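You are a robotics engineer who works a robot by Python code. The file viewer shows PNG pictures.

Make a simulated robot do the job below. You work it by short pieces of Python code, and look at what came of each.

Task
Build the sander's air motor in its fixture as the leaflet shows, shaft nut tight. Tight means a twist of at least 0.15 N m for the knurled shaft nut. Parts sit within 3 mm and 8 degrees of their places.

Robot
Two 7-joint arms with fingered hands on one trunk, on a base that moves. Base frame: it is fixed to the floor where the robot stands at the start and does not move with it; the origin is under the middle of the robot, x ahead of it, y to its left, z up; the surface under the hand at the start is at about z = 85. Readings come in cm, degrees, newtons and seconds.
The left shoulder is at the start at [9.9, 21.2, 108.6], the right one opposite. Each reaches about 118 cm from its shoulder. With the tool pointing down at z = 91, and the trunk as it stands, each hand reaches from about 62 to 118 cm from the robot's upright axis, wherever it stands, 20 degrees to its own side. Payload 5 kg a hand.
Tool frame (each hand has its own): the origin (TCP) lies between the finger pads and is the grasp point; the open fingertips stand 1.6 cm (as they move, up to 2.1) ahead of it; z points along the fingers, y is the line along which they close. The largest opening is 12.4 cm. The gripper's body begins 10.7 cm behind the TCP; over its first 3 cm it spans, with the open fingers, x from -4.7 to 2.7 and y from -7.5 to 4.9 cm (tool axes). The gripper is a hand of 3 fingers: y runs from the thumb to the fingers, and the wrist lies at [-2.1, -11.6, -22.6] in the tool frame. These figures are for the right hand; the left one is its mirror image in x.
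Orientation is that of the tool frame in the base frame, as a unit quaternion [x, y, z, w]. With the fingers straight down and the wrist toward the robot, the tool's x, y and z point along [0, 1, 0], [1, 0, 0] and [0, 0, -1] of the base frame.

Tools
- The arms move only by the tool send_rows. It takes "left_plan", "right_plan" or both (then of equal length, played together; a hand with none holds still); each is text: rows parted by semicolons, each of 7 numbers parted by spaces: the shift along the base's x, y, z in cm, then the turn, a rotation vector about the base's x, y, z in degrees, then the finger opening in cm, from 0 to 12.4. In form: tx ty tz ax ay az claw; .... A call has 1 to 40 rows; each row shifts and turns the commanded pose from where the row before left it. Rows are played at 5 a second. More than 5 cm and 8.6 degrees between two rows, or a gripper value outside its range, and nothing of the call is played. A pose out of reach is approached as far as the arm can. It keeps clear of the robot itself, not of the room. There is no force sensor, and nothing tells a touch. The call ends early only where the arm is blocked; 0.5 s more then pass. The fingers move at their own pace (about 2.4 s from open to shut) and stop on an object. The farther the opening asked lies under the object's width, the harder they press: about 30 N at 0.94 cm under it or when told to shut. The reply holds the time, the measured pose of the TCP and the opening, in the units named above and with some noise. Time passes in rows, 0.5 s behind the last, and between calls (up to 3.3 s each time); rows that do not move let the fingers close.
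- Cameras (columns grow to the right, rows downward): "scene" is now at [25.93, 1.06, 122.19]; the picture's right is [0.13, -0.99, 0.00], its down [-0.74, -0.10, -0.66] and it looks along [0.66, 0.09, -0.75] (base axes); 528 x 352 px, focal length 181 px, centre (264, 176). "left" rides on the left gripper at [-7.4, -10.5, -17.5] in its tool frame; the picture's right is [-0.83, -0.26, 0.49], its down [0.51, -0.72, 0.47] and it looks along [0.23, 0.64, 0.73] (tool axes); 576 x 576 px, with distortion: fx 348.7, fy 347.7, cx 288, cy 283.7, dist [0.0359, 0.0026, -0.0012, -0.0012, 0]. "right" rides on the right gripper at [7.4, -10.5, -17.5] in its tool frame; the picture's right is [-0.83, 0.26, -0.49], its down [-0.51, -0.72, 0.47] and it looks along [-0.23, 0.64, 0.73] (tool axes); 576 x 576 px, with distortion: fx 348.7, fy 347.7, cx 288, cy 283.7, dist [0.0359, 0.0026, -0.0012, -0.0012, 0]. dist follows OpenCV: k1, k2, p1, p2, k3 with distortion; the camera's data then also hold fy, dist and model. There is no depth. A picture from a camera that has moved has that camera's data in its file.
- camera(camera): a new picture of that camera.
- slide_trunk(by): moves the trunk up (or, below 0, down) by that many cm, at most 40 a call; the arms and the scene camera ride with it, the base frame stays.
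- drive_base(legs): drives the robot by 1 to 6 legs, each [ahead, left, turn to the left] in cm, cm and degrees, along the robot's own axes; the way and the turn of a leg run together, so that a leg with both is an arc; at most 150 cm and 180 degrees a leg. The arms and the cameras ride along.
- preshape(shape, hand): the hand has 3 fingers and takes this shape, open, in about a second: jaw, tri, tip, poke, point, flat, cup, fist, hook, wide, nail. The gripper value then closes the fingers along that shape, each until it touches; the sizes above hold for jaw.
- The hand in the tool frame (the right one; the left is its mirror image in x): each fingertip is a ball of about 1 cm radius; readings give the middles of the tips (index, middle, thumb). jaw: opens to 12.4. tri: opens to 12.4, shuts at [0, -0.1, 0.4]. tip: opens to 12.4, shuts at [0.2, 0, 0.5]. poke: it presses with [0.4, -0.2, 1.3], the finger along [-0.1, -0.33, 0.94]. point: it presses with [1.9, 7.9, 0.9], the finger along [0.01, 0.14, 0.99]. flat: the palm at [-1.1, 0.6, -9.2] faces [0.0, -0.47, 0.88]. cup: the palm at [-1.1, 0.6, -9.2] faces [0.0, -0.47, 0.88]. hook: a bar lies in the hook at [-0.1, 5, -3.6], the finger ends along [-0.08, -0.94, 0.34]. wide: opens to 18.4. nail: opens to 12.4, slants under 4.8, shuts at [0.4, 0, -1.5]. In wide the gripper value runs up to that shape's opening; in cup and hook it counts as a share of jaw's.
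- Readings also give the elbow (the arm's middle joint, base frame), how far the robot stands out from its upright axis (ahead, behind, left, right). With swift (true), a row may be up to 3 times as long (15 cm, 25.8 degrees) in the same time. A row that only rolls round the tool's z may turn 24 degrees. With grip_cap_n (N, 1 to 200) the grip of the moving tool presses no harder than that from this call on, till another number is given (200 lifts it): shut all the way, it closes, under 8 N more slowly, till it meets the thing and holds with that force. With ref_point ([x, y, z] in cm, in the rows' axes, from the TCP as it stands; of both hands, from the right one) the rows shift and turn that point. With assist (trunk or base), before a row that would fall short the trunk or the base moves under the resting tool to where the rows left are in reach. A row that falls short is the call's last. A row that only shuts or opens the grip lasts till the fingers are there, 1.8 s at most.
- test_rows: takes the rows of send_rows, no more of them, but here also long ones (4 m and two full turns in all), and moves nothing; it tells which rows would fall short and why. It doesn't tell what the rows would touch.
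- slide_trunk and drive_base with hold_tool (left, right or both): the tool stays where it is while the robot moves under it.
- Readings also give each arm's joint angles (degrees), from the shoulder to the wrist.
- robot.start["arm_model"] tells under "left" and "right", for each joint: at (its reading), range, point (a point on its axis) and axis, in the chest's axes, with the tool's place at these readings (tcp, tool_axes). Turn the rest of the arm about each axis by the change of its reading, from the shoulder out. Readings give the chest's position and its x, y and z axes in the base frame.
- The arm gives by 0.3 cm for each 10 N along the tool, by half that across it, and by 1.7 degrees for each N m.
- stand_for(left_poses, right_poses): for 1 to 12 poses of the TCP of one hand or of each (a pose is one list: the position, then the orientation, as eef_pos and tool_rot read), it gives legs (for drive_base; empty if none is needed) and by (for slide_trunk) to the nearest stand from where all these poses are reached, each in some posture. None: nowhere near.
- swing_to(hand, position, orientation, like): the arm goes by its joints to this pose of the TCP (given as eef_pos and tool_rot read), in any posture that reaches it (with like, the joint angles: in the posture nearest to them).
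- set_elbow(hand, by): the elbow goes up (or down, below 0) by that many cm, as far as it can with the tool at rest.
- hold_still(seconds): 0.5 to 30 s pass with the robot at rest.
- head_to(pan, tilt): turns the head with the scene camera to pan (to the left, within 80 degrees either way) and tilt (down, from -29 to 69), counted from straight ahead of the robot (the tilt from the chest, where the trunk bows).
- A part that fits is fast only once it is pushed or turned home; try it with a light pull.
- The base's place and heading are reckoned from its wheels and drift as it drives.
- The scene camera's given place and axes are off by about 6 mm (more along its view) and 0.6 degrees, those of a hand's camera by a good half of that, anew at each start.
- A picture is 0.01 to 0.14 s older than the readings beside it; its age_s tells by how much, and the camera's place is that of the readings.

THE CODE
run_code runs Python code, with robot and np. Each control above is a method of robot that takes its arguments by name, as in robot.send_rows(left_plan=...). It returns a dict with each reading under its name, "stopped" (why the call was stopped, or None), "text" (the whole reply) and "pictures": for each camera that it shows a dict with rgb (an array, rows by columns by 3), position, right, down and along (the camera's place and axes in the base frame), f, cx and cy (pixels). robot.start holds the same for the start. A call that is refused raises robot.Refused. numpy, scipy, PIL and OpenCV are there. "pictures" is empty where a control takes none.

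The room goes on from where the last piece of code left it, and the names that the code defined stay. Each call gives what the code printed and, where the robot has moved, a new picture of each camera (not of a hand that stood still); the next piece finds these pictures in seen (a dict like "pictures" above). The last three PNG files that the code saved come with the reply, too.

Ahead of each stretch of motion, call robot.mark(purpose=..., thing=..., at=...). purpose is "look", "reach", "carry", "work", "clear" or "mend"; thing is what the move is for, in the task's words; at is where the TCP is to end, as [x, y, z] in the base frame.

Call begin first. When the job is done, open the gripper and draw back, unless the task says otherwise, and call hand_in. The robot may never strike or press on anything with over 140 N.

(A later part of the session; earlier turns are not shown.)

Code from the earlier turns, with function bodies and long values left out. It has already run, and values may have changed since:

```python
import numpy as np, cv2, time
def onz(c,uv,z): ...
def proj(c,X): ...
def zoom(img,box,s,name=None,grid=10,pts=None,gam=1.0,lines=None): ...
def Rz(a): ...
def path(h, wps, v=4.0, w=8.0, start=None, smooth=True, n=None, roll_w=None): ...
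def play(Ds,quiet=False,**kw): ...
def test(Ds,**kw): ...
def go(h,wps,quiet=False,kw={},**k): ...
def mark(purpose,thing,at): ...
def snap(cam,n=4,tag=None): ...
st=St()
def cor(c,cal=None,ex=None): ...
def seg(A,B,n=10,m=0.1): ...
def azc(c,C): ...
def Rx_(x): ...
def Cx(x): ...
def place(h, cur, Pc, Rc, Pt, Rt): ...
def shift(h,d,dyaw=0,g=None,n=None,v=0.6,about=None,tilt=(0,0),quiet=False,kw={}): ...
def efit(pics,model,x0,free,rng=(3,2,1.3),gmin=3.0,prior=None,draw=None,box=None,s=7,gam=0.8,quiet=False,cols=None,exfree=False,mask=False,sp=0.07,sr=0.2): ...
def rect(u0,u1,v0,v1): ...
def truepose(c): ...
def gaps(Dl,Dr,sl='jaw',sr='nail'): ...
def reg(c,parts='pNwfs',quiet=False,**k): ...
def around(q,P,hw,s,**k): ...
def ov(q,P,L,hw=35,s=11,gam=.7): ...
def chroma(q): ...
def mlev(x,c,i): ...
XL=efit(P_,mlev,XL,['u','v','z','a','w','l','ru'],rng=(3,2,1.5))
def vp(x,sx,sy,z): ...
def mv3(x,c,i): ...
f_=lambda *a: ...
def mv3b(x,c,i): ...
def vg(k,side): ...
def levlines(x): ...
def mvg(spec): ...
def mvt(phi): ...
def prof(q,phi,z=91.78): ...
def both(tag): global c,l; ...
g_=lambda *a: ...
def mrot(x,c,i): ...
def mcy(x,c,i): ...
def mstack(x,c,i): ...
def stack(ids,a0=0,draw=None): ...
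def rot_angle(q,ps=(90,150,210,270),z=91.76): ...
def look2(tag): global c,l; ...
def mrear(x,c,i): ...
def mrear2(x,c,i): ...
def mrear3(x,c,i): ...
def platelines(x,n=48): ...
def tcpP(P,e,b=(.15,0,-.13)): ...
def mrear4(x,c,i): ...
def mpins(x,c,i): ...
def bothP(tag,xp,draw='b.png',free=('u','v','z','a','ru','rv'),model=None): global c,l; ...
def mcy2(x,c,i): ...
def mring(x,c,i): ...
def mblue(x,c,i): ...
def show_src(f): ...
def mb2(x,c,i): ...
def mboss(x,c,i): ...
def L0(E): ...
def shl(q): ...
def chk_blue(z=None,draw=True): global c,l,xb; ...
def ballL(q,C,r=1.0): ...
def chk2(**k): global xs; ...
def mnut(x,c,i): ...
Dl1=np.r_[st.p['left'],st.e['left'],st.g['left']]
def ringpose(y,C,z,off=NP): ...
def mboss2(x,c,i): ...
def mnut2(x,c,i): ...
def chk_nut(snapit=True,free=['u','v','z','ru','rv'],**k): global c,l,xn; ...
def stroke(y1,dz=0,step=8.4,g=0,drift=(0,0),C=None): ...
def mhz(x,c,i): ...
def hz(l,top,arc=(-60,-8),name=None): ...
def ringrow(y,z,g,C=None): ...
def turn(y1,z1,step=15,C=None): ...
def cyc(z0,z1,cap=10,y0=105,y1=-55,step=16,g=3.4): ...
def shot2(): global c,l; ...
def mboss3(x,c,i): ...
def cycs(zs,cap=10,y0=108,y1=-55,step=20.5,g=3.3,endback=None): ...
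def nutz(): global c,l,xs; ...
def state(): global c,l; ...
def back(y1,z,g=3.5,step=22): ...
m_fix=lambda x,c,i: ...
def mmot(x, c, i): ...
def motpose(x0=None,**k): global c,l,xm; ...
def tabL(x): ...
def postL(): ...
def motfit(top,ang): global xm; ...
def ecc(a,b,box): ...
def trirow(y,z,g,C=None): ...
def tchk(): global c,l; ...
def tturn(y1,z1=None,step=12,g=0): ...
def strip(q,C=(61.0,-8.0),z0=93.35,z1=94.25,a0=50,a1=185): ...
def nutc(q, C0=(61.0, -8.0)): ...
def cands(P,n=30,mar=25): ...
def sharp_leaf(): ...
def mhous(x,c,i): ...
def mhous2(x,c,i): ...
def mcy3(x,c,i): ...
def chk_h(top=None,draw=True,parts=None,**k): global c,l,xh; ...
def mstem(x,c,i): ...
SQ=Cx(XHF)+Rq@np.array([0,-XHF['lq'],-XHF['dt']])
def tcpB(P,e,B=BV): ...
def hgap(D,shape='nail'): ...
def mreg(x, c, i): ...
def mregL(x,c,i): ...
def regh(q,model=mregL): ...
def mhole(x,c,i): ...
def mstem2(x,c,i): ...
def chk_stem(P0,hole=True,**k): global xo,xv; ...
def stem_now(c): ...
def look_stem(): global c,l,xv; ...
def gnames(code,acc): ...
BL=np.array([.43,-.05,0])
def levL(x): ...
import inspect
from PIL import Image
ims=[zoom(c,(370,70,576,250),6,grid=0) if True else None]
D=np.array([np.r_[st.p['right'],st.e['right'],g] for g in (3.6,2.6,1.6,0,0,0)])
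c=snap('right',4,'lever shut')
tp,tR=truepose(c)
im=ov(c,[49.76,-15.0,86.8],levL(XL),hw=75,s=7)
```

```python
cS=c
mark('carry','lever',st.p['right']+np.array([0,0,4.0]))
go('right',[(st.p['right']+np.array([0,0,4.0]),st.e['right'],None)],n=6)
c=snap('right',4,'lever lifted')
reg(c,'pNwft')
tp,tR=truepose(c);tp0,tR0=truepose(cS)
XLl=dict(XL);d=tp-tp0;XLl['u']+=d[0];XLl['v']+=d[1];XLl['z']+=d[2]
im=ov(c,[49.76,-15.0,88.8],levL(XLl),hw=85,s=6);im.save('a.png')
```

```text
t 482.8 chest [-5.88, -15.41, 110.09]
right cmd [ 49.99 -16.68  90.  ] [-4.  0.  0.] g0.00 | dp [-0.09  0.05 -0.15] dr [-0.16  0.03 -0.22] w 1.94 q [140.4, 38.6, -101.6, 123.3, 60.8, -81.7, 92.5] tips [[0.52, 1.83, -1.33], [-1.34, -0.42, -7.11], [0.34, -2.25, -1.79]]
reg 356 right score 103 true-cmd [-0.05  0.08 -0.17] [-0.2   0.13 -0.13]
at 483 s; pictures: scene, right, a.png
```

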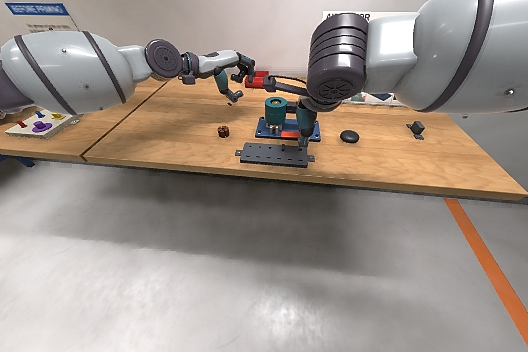

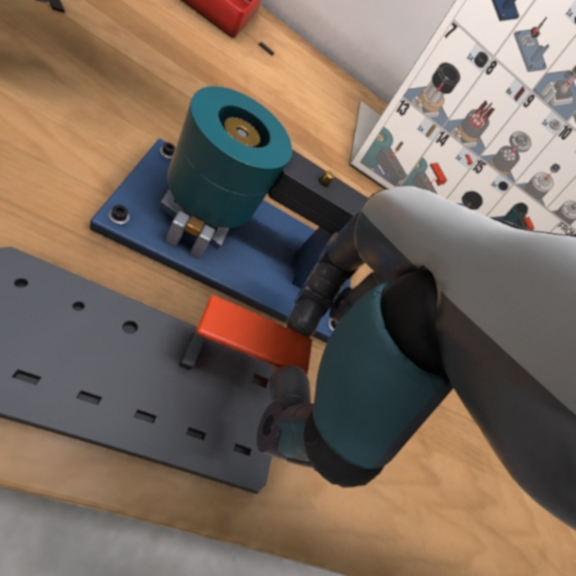

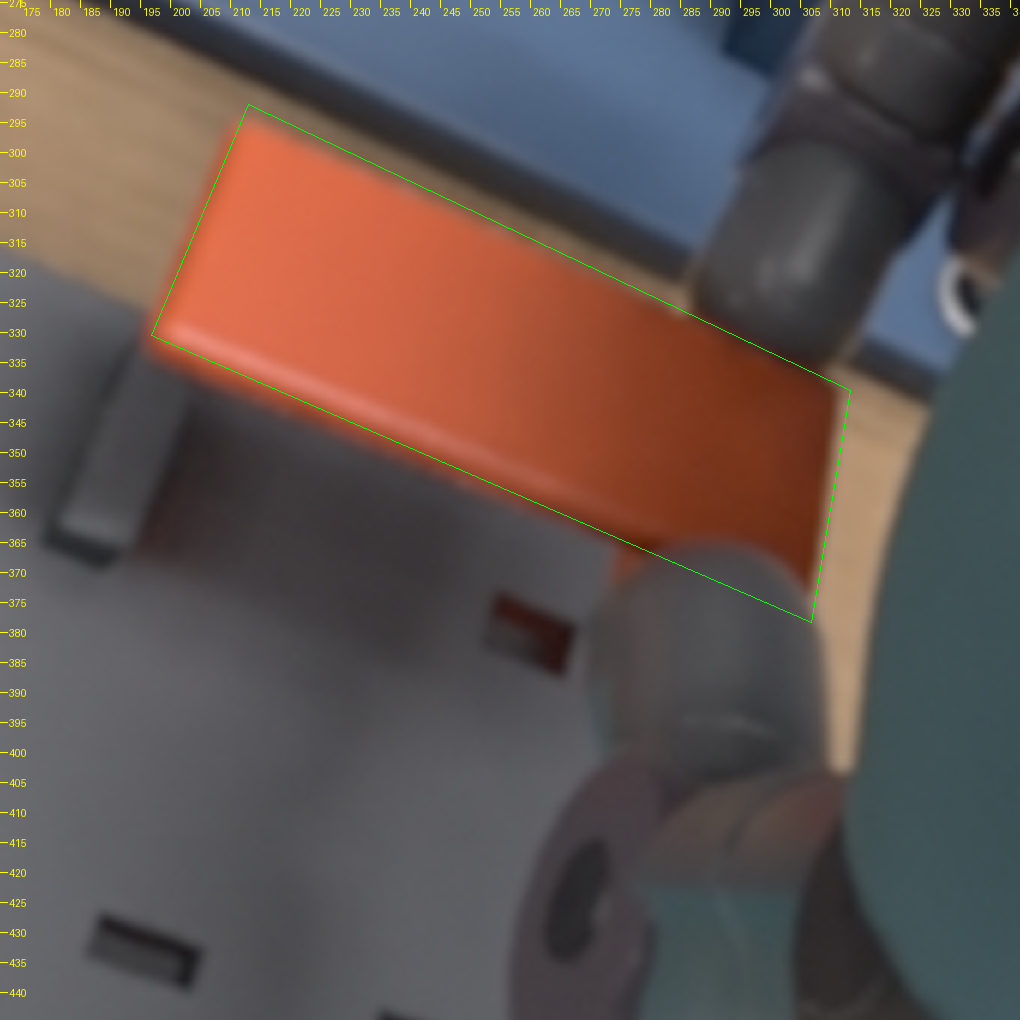

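```python
cL=c
def mrect(x,c,i):
    C=Cx(x);Rm=Rx_(x);V=[C+Rm@np.r_[q,0] for q in rect(-x['w']/2,x['w']/2,-x['l']/2,x['l']/2)]
    return [seg(V[k],V[(k+1)%4],n,.15) for k,n in enumerate([6,8,6,8])]
cc=cor(c)
for uv in [(254,373),(267.5,379),(265.5,387.5),(251.5,382)]:
    print(onz(cc,uv,86.17))
x0=dict(u=49.77,v=-16.3,z=86.17,a=0.2,w=0.8,l=1.1,ru=0,rv=0)
o=efit([c],mrect,x0,['u','v','w','l'],rng=(2,1.5,1.2),gmin=1.5,draw='a.png',s=16)
print(o)
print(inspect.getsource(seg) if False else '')
```

```text
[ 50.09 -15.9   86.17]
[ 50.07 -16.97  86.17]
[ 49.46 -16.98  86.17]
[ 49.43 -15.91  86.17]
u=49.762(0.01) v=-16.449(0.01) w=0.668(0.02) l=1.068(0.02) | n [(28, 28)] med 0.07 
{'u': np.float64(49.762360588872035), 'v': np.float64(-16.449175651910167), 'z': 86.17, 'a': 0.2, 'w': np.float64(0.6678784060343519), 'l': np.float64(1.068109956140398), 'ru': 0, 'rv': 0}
at 483 s; pictures: a.png
```

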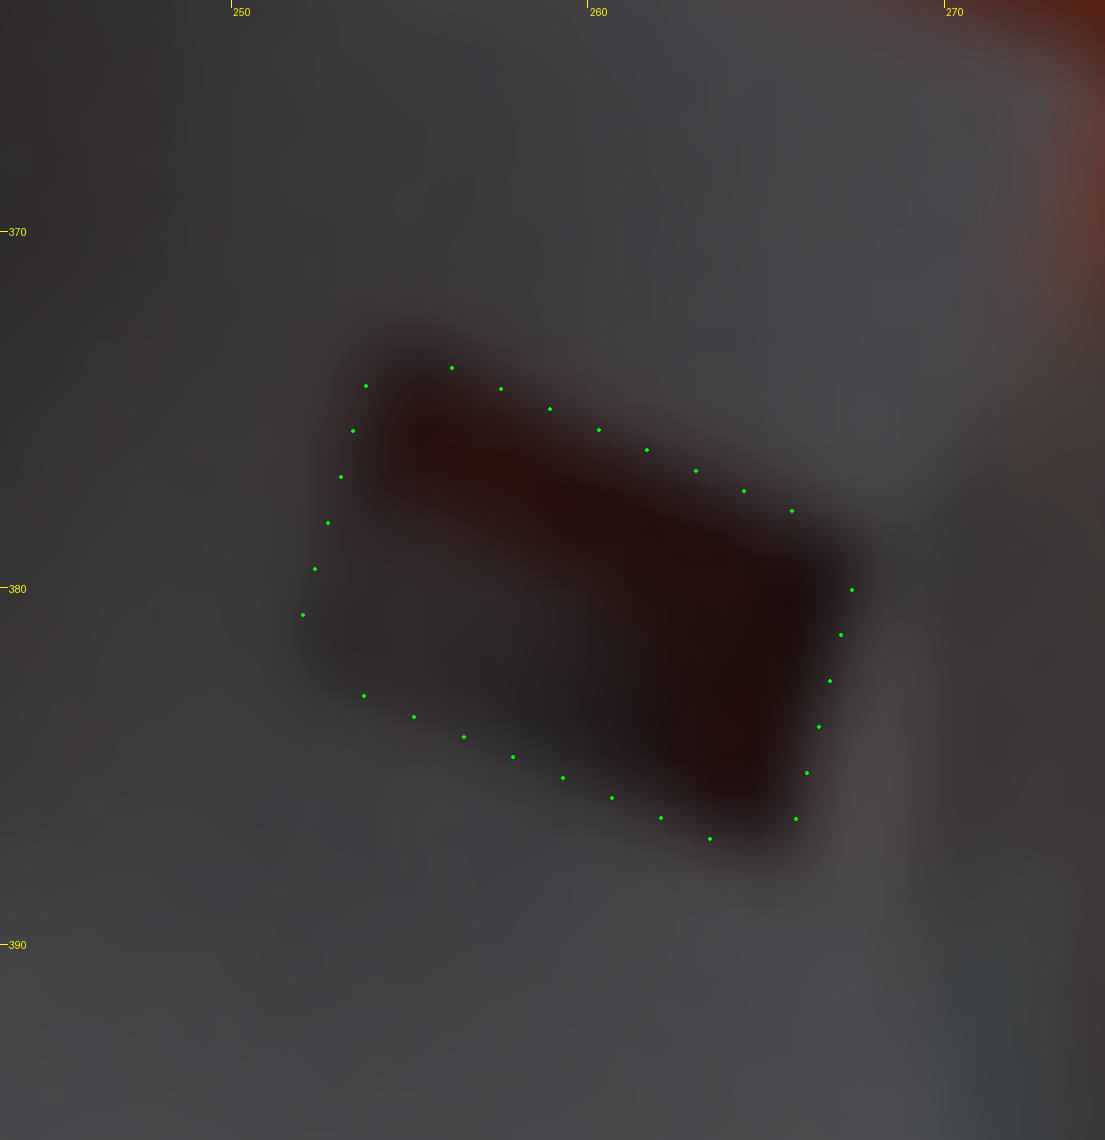

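```python
P=lambda i:[q for q in st.pics if q['id']==i][0]
PEG0=np.array([49.762,-16.449,86.17])
fits={}
for i in (354,355,356):
    q=P(i);tp,tR=truepose(q);tp0,_=truepose(cS)
    x=dict(XL)
    if i==356:
        d=tp-tp0;x['u']+=d[0];x['v']+=d[1];x['z']+=d[2]
    fits[i]=efit([q],mlev,x,['u','v','a','w','l'],rng=(3,2,1.3),gmin=2,mask=False,draw='b.png' if i==356 else None,s=7)
print(cands(SQ,20))
for i in (341,342,343,344,351,353,354,355):
    q=P(i);print(i,'ex' in q, proj(cor(q),SQ))
```

```text
u=49.785(0.01) v=-13.964(0.01) a=0.011(0.16) w=2.391(0.01) l=6.565(0.01) | n [(51, 56)] med 0.15 
u=49.851(0.01) v=-13.966(0.01) a=-0.004(0.19) w=2.361(0.01) l=6.589(0.02) | n [(52, 56)] med 0.18 
u=49.841(0.01) v=-13.810(0.01) a=1.159(0.21) w=2.334(0.01) l=6.494(0.01) | n [(52, 56)] med 0.17 
[(15.7, 17, 'right', [109.0, 494.0], -85, 80, True), (16.2, 270, 'right', [81.0, 462.0], -54, 84, True), (16.4, 171, 'right', [195.0, 385.0], -141, 36, True), (16.4, 175, 'right', [195.0, 385.0], -141, 36, True), (16.4, 177, 'right', [194.0, 385.0], -140, 36, True), (16.4, 181, 'right', [194.0, 385.0], -140, 36, True), (16.4, 187, 'right', [194.0, 386.0], -140, 36, True), (16.4, 205, 'right', [195.0, 387.0], -141, 36, True), (16.4, 207, 'right', [194.0, 386.0], -141, 36, True), (16.4, 209, 'right', [195.0, 387.0], -141, 36, True), (16.4, 211, 'right', [194.0, 385.0], -140, 36, True), (16.4, 215, 'right', [196.0, 384.0], -141, 36, True), (16.5, 173, 'right', [195.0, 385.0], -141, 36, True), (16.5, 179, 'right', [194.0, 386.0], -140, 36, True), (16.5, 183, 'right', [194.0, 386.0], -141, 36, True), (16.5, 185, 'right', [194.0, 386.0], -140, 36, True), (16.5, 189, 'right', [195.0, 386.0], -141, 36, True), (16.5, 191, 'right', [194.0, 386.0], -141, 36, True), (16.5, 193, 'right', [195.0, 387.0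], -141, 36, True), (16.5, 195, 'right', [195.0, 386.0], -141, 36, True)]
341 True [[518.51 401.66]]
342 True [[553.17 399.22]]
343 False [[554.97 395.91]]
344 True [[513.31 401.99]]
351 True [[327.89 419.38]]
353 True [[400.62 191.23]]
354 True [[418.75 172.71]]
355 True [[417.55 173.65]]
at 483 s; pictures: b.png
```

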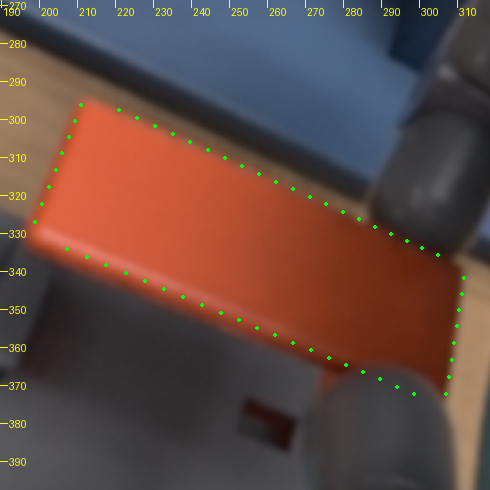

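```python
tp0,tR0=truepose(cS);tp,tR=truepose(cL)
PEGT=tR0.T@(PEG0+np.array([0.04,0,0])-tp0);print('peg root in tool',PEGT)
Pc=tp+tR@PEGT;Rc=Rz(0.6)
Pt=np.array([SQ[0],SQ[1],96.1]);Rt=Rz(0.79)
pH,eH=place('right',(tp,tR),Pc,Rc,Pt,Rt);print(pH,eH)
p0=st.p['right']
D=path('right',[(np.array([51.8,-17.3,94.6]),st.e['right'],None),(np.array([55.5,-18.4,96.4]),eH,None),(pH,eH,None)],v=2.2)
print(np.round(D,2));print(test({'right':D}))
print(hgap(D))
print(gaps(np.repeat(Dl1.reshape(1,-1),len(D),0),D,'nail','nail'))
print([t for t in cands(SQ,400) if t[2]=='left'][-8:], [t for t in cands(SQ,400) if t[1]==352])
```

```text
peg root in tool [ 0.29 -0.1  -0.34]
[ 61.27 -19.19  95.93] [-3.81  0.    0.  ]
[[ 49.99 -16.68  90.    -4.     0.     0.     0.  ]
 [ 50.31 -16.79  90.82  -4.     0.     0.     0.  ]
 [ 50.93 -17.    92.38  -4.     0.     0.     0.  ]
 [ 51.65 -17.25  94.21  -4.     0.     0.     0.  ]
 [ 53.16 -17.7   95.26  -3.93   0.     0.     0.  ]
 [ 54.88 -18.22  96.1   -3.84   0.     0.     0.  ]
 [ 56.76 -18.57  96.3   -3.81   0.     0.     0.  ]
 [ 58.72 -18.84  96.14  -3.81   0.     0.     0.  ]
 [ 60.39 -19.07  96.    -3.81   0.     0.     0.  ]
 [ 61.27 -19.19  95.93  -3.81   0.     0.     0.  ]]
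every row is in reach
right fingertips at the last pose, as now bent (base frame): [[65.8, 3.9, 97.2], [64.1, 1.6, 102.9], [61.9, 2.6, 97.5]]
[5.8, 5.8, 5.9, 6.3, 6.2, 6.4, 6.2, 6.0, 6.1, 6.2]
[16.9, 17.0, 17.3, 17.7, 18.0, 18.3, 18.1, 17.6, 17.3, 17.2]
[(35.4, 16, 'left', [483.0, 185.0], 107, 21, True), (35.4, 18, 'left', [483.0, 185.0], 107, 21, True), (35.4, 20, 'left', [483.0, 185.0], 107, 21, True), (35.4, 37, 'left', [483.0, 186.0], 107, 21, True), (35.5, 5, 'left', [482.0, 186.0], 108, 21, True), (35.5, 33, 'left', [482.0, 186.0], 107, 21, True), (35.5, 35, 'left', [482.0, 186.0], 107, 21, True), (50.5, 3, 'left', [519.0, 166.0], 126, 34, True)] [(32.9, 352, 'left', [539.0, 190.0], 108, 16, True)]
at 483 s; pictures: scene
```

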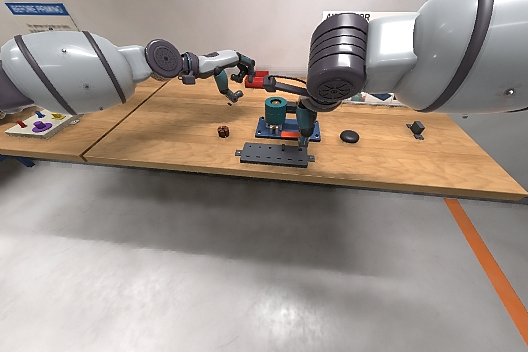

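```python
mark('carry','lever',pH)
play({'right':D})
c=snap('right',4,'lever over');l=snap('left',6,'lever over')
regh(c);regh(l)
tp,tR=truepose(c);Pc=tp+tR@PEGT;print('peg root',Pc)
def boxL(C,w,l_,z0,z1,a=0.79):
    R=Rz(a);out=[]
    for z in (z0,z1):
        out.append(np.array([np.r_[C[:2],z]+R@np.array([sx*w/2,sy*l_/2,0]) for sx,sy in ((1,1),(-1,1),(-1,-1),(1,-1),(1,1))]))
    return out
L=boxL(SQ,.6,1.0,SQ[2],SQ[2])
ov(l,SQ+np.array([0,1,1]),[],hw=36,s=14).save('a.png')
ov(c,SQ+np.array([0,1,1]),L,hw=80,s=7).save('b.png')
```

```text
t 485.1 chest [-5.8, -15.49, 109.95]
right cmd [ 61.27 -19.19  95.93] [-3.81  0.    0.  ] g0.00 | dp [ 0.03  0.13 -0.16] dr [-0.13  0.19 -0.34] w 1.94 q [142.8, 37.1, -99.4, 106.2, 67.2, -76.9, 76.9] tips [[0.52, 1.83, -1.33], [-1.34, -0.42, -7.11], [0.34, -2.25, -1.79]]
357 right true-cmd [ 0.05  0.05 -0.27] [ 0.05 -0.29 -0.11]
358 left true-cmd [ 0.14 -0.02  0.06] [ 0.07 -0.33  0.04] trk med 0.54
peg root [ 61.24 -18.84  95.99]
at 485 s; pictures: scene, right, a.png, b.png
```

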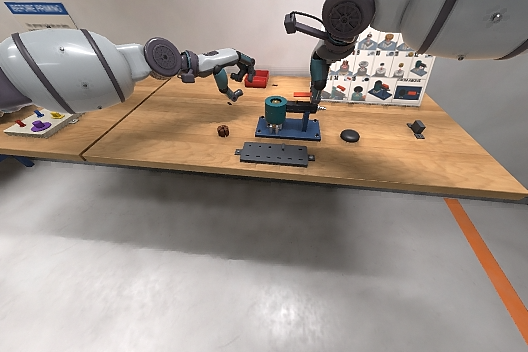

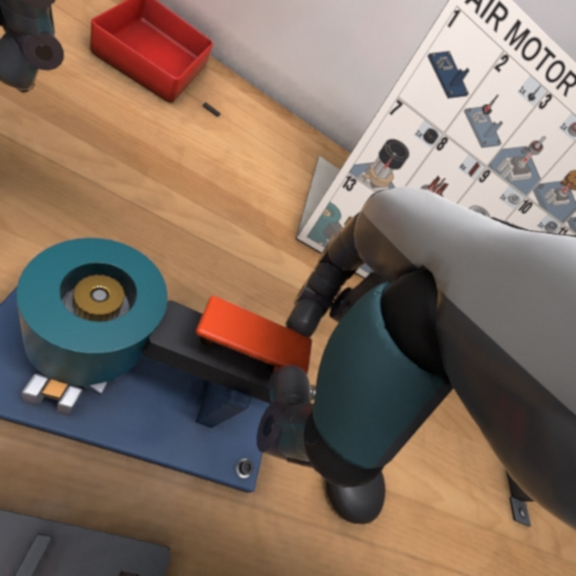

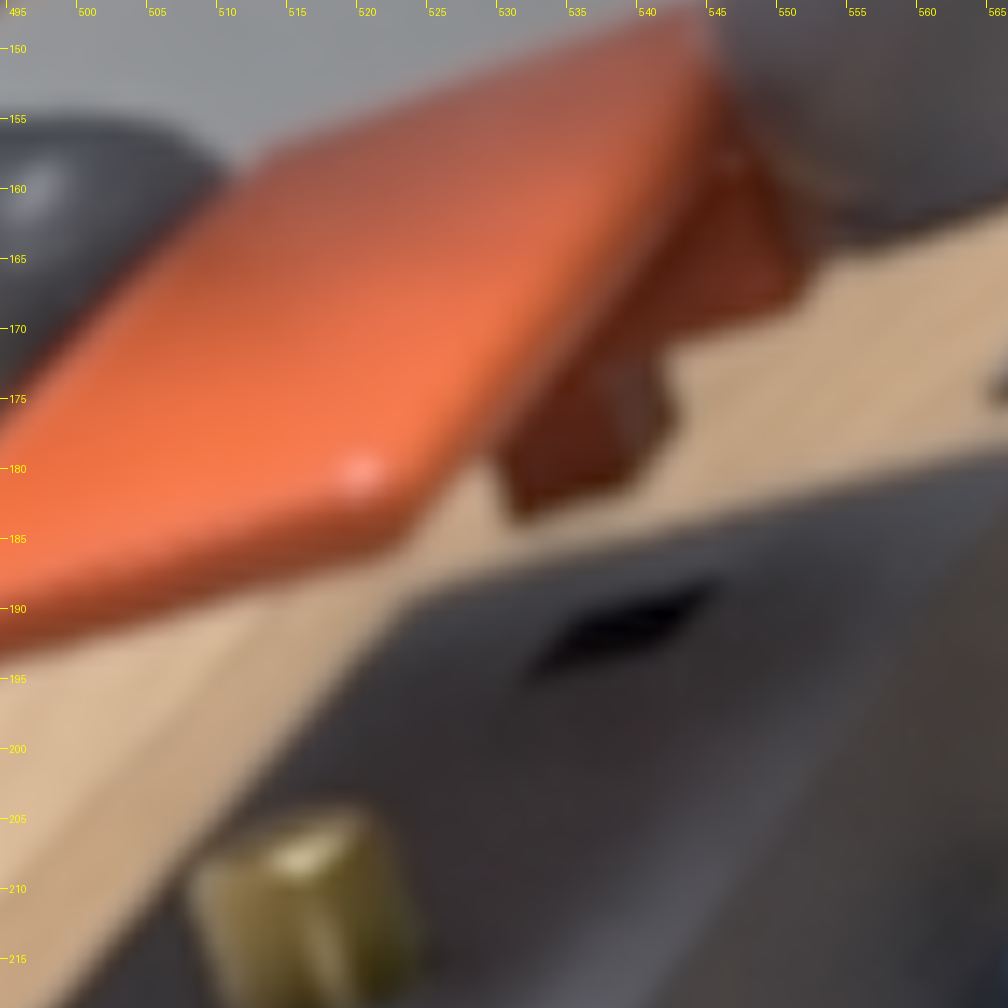

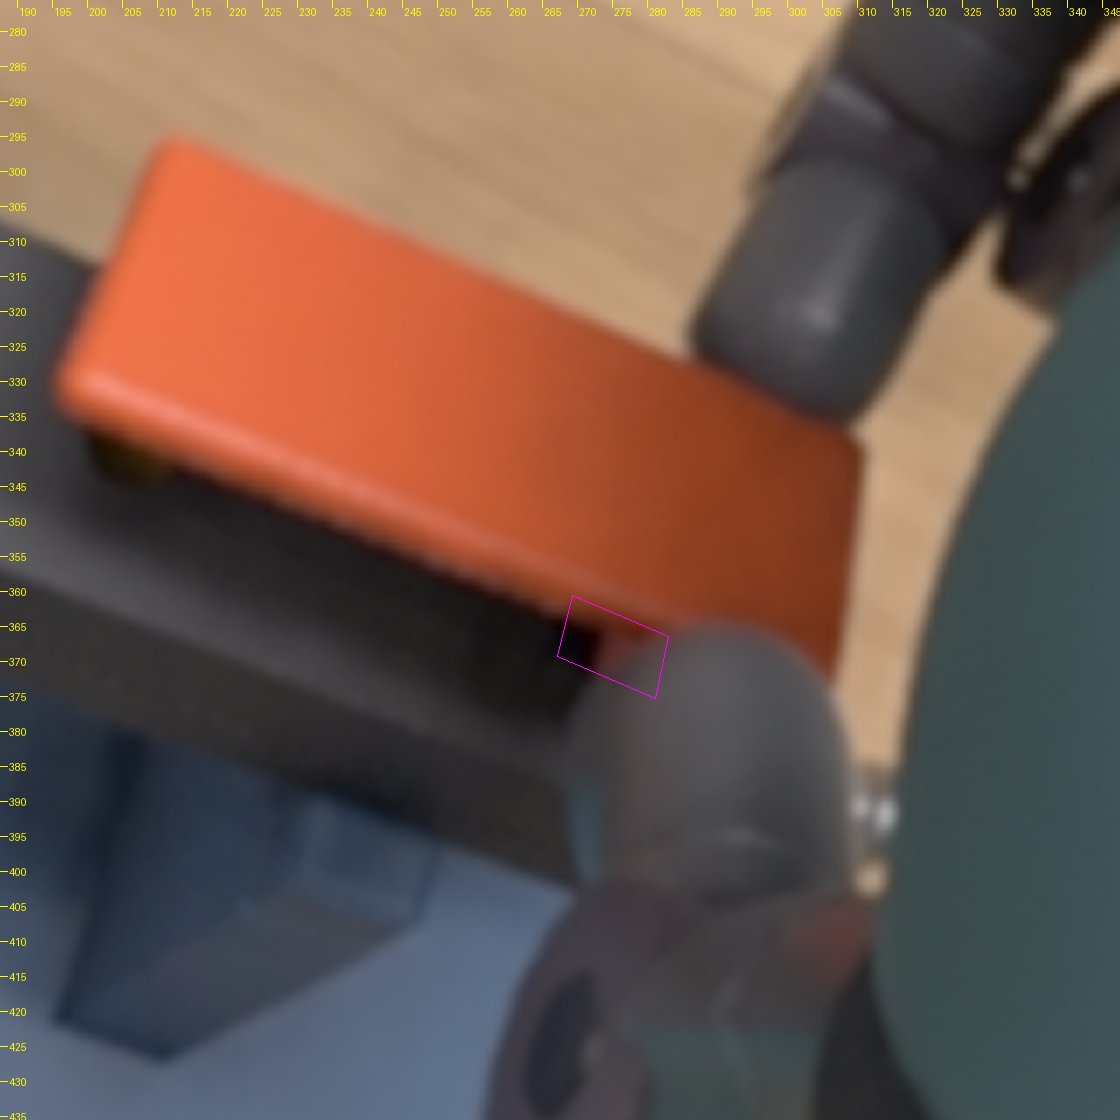

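```python
x0=dict(u=SQ[0],v=SQ[1],z=94.57,a=0.79,w=0.62,l=1.02,ru=0,rv=0)
for i in (351,353,354,355,341,342,344):
    q=P(i)
    if i in (353,354,355): regh(q)
    print(i,end=' ');efit([q],mrect,x0,['u','v','w','l'],rng=(2,1.5,1.2),gmin=1.0,draw='c.png' if i==351 else None,s=14)
for q in (P(352),l):
    print(q['id'],end=' ');efit([q],mrect,x0,['u','v','w','l'],rng=(2,1.5,1.2),gmin=1.0,draw='b.png',s=14)
print('joint');XQ=efit([P(351),P(354),P(355),l],mrect,x0,['u','v','z','w','l'],rng=(2,1.5,1.2),gmin=1.0)
L=boxL(Pc,.52,.92,Pc[2],Pc[2]-.8)+boxL(np.array([XQ['u'],XQ['v']]),XQ['w'],XQ['l'],XQ['z'],XQ['z'])[:1]+boxL(Pc+Rz(.79)@np.array([0,2.462,0]),2.4,6.5,Pc[2]+1.32,Pc[2]+.92)+boxL(Pc,2.4,1.7,Pc[2],Pc[2])[:1]
ov(l,SQ+np.array([0,1.5,1.6]),L,hw=40,s=13).save('a.png')
```

```text
351 numpy/_core/fromnumeric.py:3860: RuntimeWarning: Mean of empty slice.
  return _methods._mean(a, axis=axis, dtype=dtype,
numpy/_core/_methods.py:144: RuntimeWarning: invalid value encountered in scalar divide
  ret = ret.dtype.type(ret / rcount)
u=61.141(0.00) v=-18.809(0.00) w=0.620(0.00) l=1.020(0.00) | n [(0, 28)] med nan 
353 right true-cmd [-0.26  0.04 -0.25] [-0.18  0.1  -0.11]
353 u=61.224(0.02) v=-18.830(0.01) w=0.696(0.04) l=0.858(0.03) | n [(21, 28)] med 0.11 
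354 right true-cmd [-0.11 -0.08 -0.26] [-0.14  0.14 -0.11]
354 u=61.028(0.01) v=-18.706(0.01) w=0.514(0.03) l=1.054(0.03) | n [(28, 28)] med 0.07 
355 right true-cmd [-0.11 -0.08 -0.18] [-0.16  0.07 -0.09]
355 u=61.042(0.01) v=-18.712(0.01) w=0.501(0.03) l=1.043(0.02) | n [(28, 28)] med 0.07 
341 u=61.141(0.00) v=-18.809(0.00) w=0.620(0.00) l=1.020(0.00) | n [(0, 28)] med nan 
342 u=61.473(0.05) v=-23.996(1.44) w=0.307(0.10) l=11.257(2.89) | n [(15, 28)] med 0.28 
344 u=61.141(0.00) v=-18.809(0.00) w=0.620(0.00) l=1.020(0.00) | n [(0, 28)] med nan 
352 u=61.151(0.02) v=-18.226(0.04) w=0.438(0.03) l=0.903(0.09) | n [(21, 28)] med 0.15 
358 u=61.207(0.01) v=-18.834(0.03) w=0.668(0.02) l=1.027(0.06) | n [(28, 28)] med 0.09 
joint
u=61.190(0.03) v=-18.784(0.02) z=94.506(0.01) w=0.503(0.02) l=1.056(0.02) | n [(0, 28), (28, 28), (28, 28), (28, 28)] med 0.16
at 485 s; pictures: c.png, b.png, a.png
```

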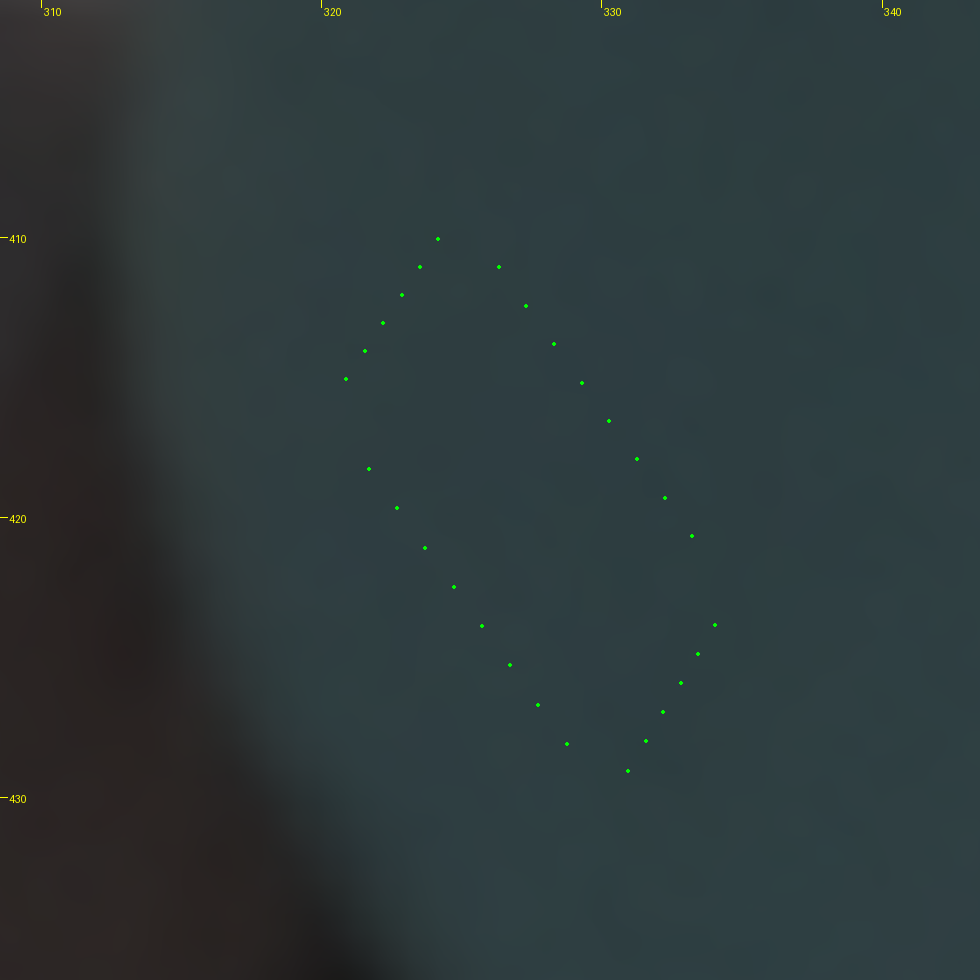

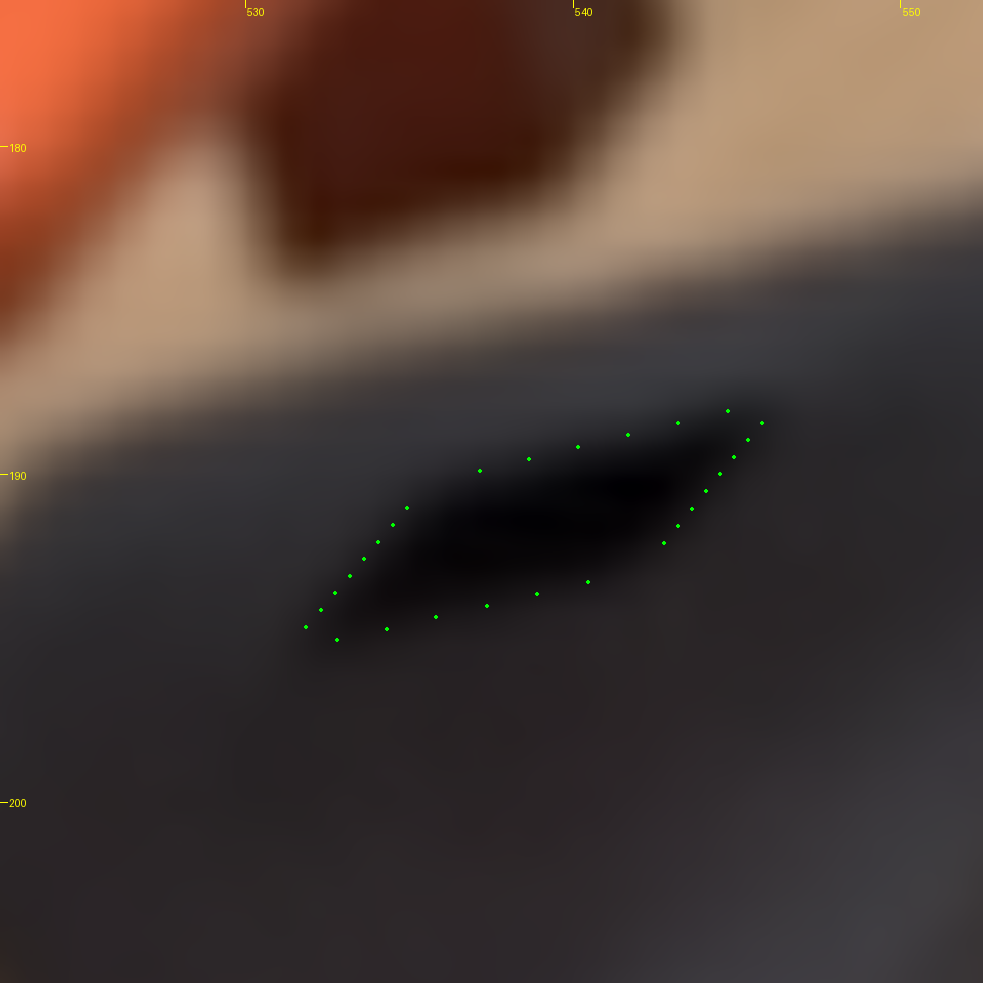

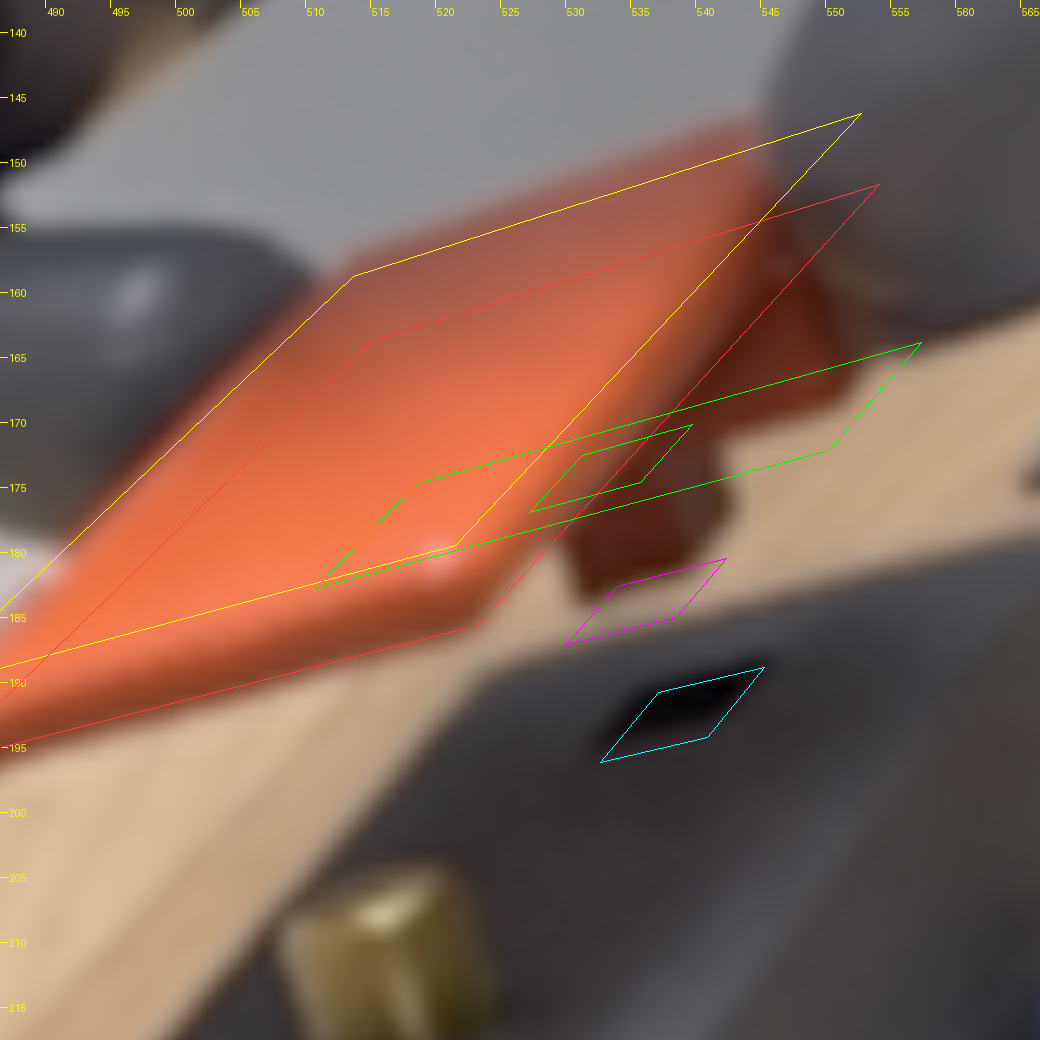

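```python
def mlev2(x,c_,i):
    C=Cx(x);Rm=Rx_(x);T=lambda *q:C+Rm@np.array(q,float)
    w,l_=x['w']/2,x['l']/2;t=x['t'];pw,pl=x['pw']/2,x['pl']/2;py=x['py'];pz=x['pz'];bz=x['bz']
    if i==0:
        return [seg(T(w,l_,0),T(w,-l_+2.0,0),16,.08),seg(T(w,-l_,0),T(-w,-l_,0),8,.12),seg(T(-w,-l_+2.1,-t),T(-w,l_-1.6,-t),12,.05),seg(T(-w,l_,-x['t2']),T(w,l_,-x['t2']),8,.15)]
    return [seg(T(w,-l_,0),T(-w+.5,-l_,0),10,.1),seg(T(w,l_,0),T(w,-l_+1,0),12,.1),seg(T(w,l_,-t),T(-w,l_,-t),14,.1),seg(T(-w,l_,-t),T(-w,l_-1.2,-t),4,.15),
            seg(T(pw,py+pl,-pz+.4),T(pw,py+pl,-pz),4,.2),seg(T(pw,py+pl,-pz),T(-pw,py+pl,-pz),6,.2),seg(T(-pw,py+pl,-pz),T(-pw,py-pl,-pz),4,.2),seg(T(-pw,py-pl,-pz),T(-pw,py-pl,-pz+.35),3,.25),
            seg(T(-.45,py+.85,-bz),T(-w+.1,py+.85,-bz),5,.15)]
C0=Pc+Rz(.79)@np.array([0,2.462,1.32])
x0=dict(u=C0[0],v=C0[1],z=C0[2],a=.8,ru=0,rv=2.5,w=2.35,l=6.5,t=.33,t2=.1,pw=.55,pl=.95,py=-2.462,pz=1.87,bz=1.15)
XV=efit([c,l],mlev2,x0,['u','v','z','a','ru','rv','w','t','pw','pz','bz'],rng=(3,2,1.3),gmin=2,draw='a.png',s=8)
def pegb(x): return Cx(x)+Rx_(x)@np.array([0,x['py'],-x['pz']])
print(pegb(XV))
```

```text
u=61.118(0.01) v=-16.262(0.01) z=97.467(0.02) a=1.586(0.24) ru=-0.618(0.29) rv=2.323(0.47) w=2.260(0.03) t=0.563(0.03) pw=0.531(0.02) pz=2.054(0.01) bz=1.310(0.02) | n [(44, 44), (62, 62)] med 0.09 
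[ 61.1  -18.74  95.44]
at 485 s; pictures: a.png
```

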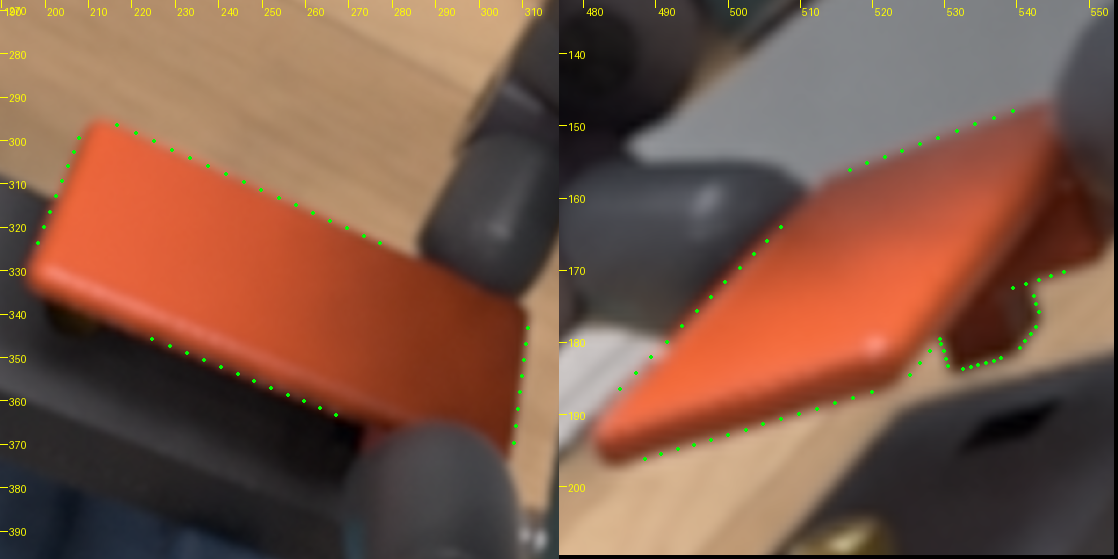

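```python
x1=dict(XV);x1.update(u=49.762,v=-13.987,z=87.48,a=0,ru=0,rv=0)
q=P(354);reg(q,'pNwft')
X354=efit([q],mlev2,x1,['u','v','a'],rng=(3,2,1.3),gmin=2)
print('py from socket',-16.449-X354['v'],'pu',49.762-X354['u'])
for z in (94.52,94.57):
    def medge(x,c_,i):
        C=Cx(x);Rm=Rx_(x);T=lambda *q:C+Rm@np.array(q,float)
        return [seg(T(-.3,.52,0),T(.1,.52,0),5,.1)]
    efit([c],medge,dict(u=61.17,v=-18.8,z=z,a=.79,ru=0,rv=0),['v'],rng=(2,1.5,1.2),gmin=.3)
ov(c,np.array([61.17,-18.8,94.55]),boxL(np.array([61.17,-18.8]),.64,1.04,94.55,94.55)[:1],hw=22,s=20,gam=.4).save('a.png')
q=P(355);ov(q,np.array([61.17,-18.8,94.55]),boxL(np.array([61.17,-18.8]),.64,1.04,94.55,94.55)[:1],hw=22,s=20,gam=.6).save('b.png')
print(azc(cor(c),SQ),azc(cor(P(355)),SQ))
```

```text
reg 354 right score 94 true-cmd [-0.12 -0.07 -0.25] [-0.19  0.2  -0.12]
u=49.884(0.01) v=-13.969(0.01) a=0.944(0.31) | n [(42, 44)] med 0.3 
py from socket -2.480374284749809 pu -0.12171435229802086
v=-18.753(0.01) | n [(5, 5)] med 0.1 
v=-18.735(0.01) | n [(5, 5)] med 0.15 
141.3234029327147 154.13614719546894
at 485 s; pictures: a.png, b.png
```

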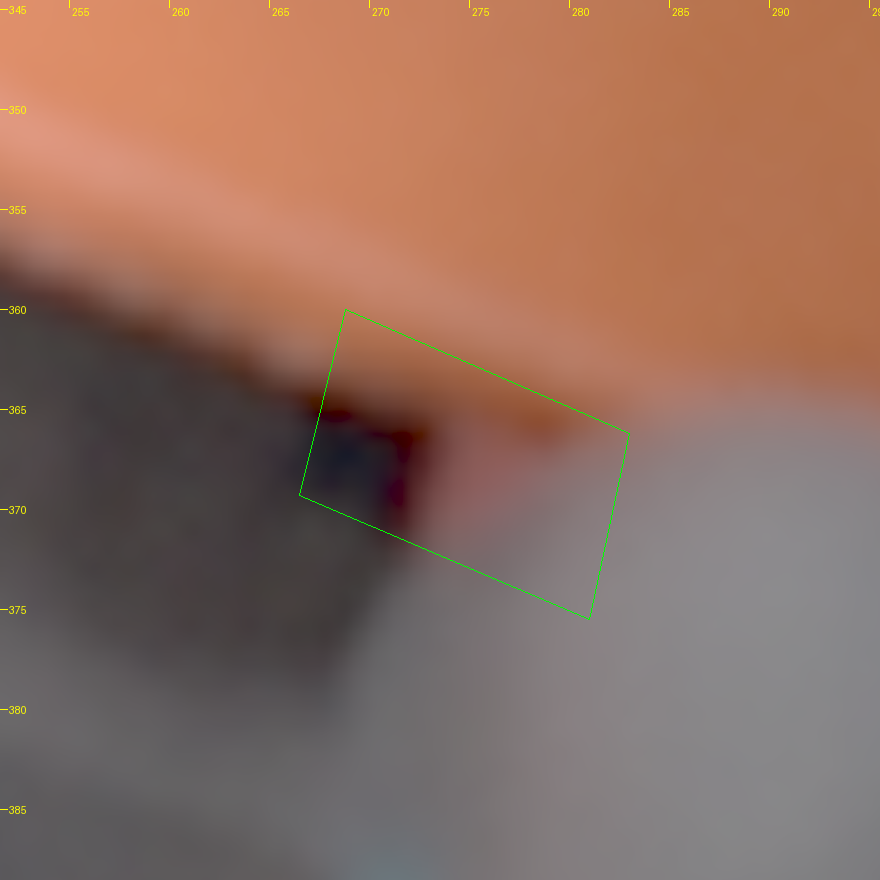

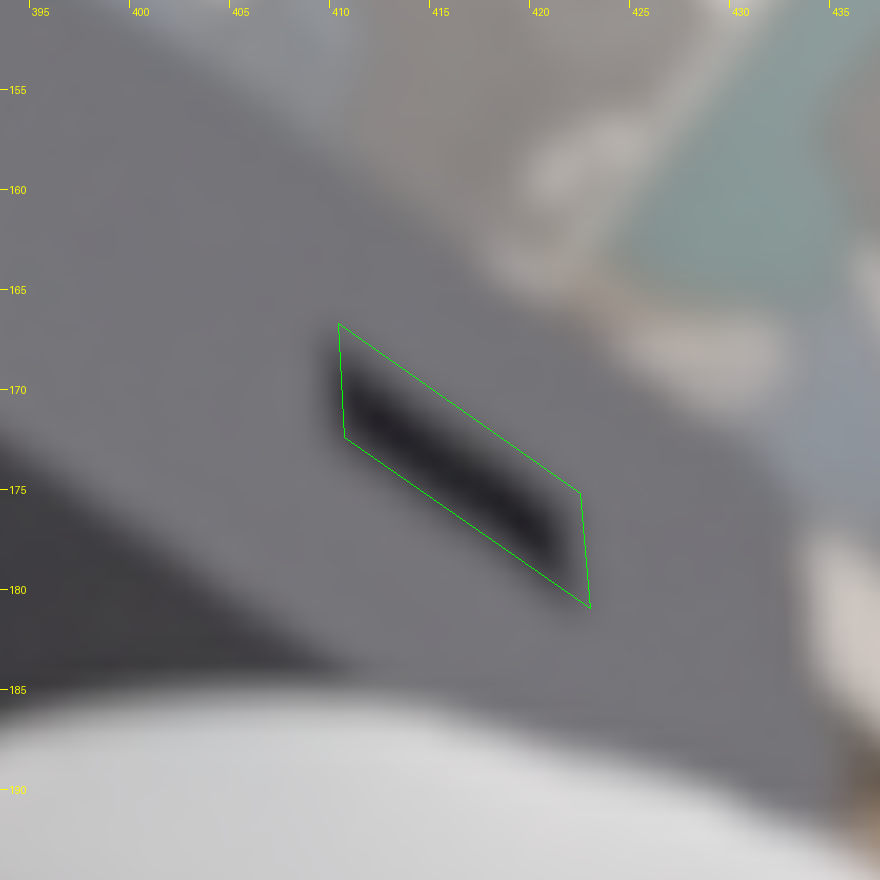

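```python
XV['py']=-2.48
pb=pegb(XV)
mark('carry','lever',st.p['right']+np.array([0,0,-.7]))
shift('right',(0.07,0,-0.68),dyaw=-0.6,about=pb,tilt=(0.5,-2.2),n=3)
def levlook(X,dz,tag='lever'):
    c=snap('right',4,tag);l=snap('left',6,tag);regh(c);regh(l)
    x=dict(X);x['z']+=dz
    return c,l,x
c,l,x=levlook(XV,-.68)
x.update(rv=0.2,ru=0,a=.9,u=XV['u']+.0)
XV2=efit([c,l],mlev2,x,['u','v','z','a','ru','rv'],rng=(3,2,1.3),gmin=2,draw='a.png',s=8)
print(pegb(XV2))
SQ2=np.array([61.19,-18.77,94.57])
ov(l,SQ+np.array([0,0,.6]),boxL(SQ2,.66,1.04,94.57,94.57)[:1],hw=24,s=20).save('b.png')
```

```text
t 486.2 chest [-5.78, -15.48, 109.95]
right cmd [ 61.31 -19.2   95.25] [-4.42 -2.15  0.67] g0.00 | dp [ 0.06  0.05 -0.16] dr [ 0.33  0.28 -0.31] w 1.92 q [142.1, 37.9, -99.6, 108.0, 64.0, -76.1, 79.5] tips [[0.52, 1.83, -1.33], [-1.42, -0.33, -7.13], [0.41, -2.2, -1.6]]
359 right true-cmd [ 0.03 -0.03 -0.23] [ 0.1  -0.45  0.19]
360 left true-cmd [ 0.18 -0.04 -0.  ] [ 0.08 -0.34 -0.03] trk med 0.42
u=61.120(0.01) v=-16.369(0.01) z=96.856(0.01) a=-0.462(0.18) ru=-0.438(0.11) rv=-0.394(0.33) | n [(44, 44), (62, 62)] med 0.15 
[ 61.11 -18.86  94.82]
at 486 s; pictures: scene, right, a.png, b.png
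```

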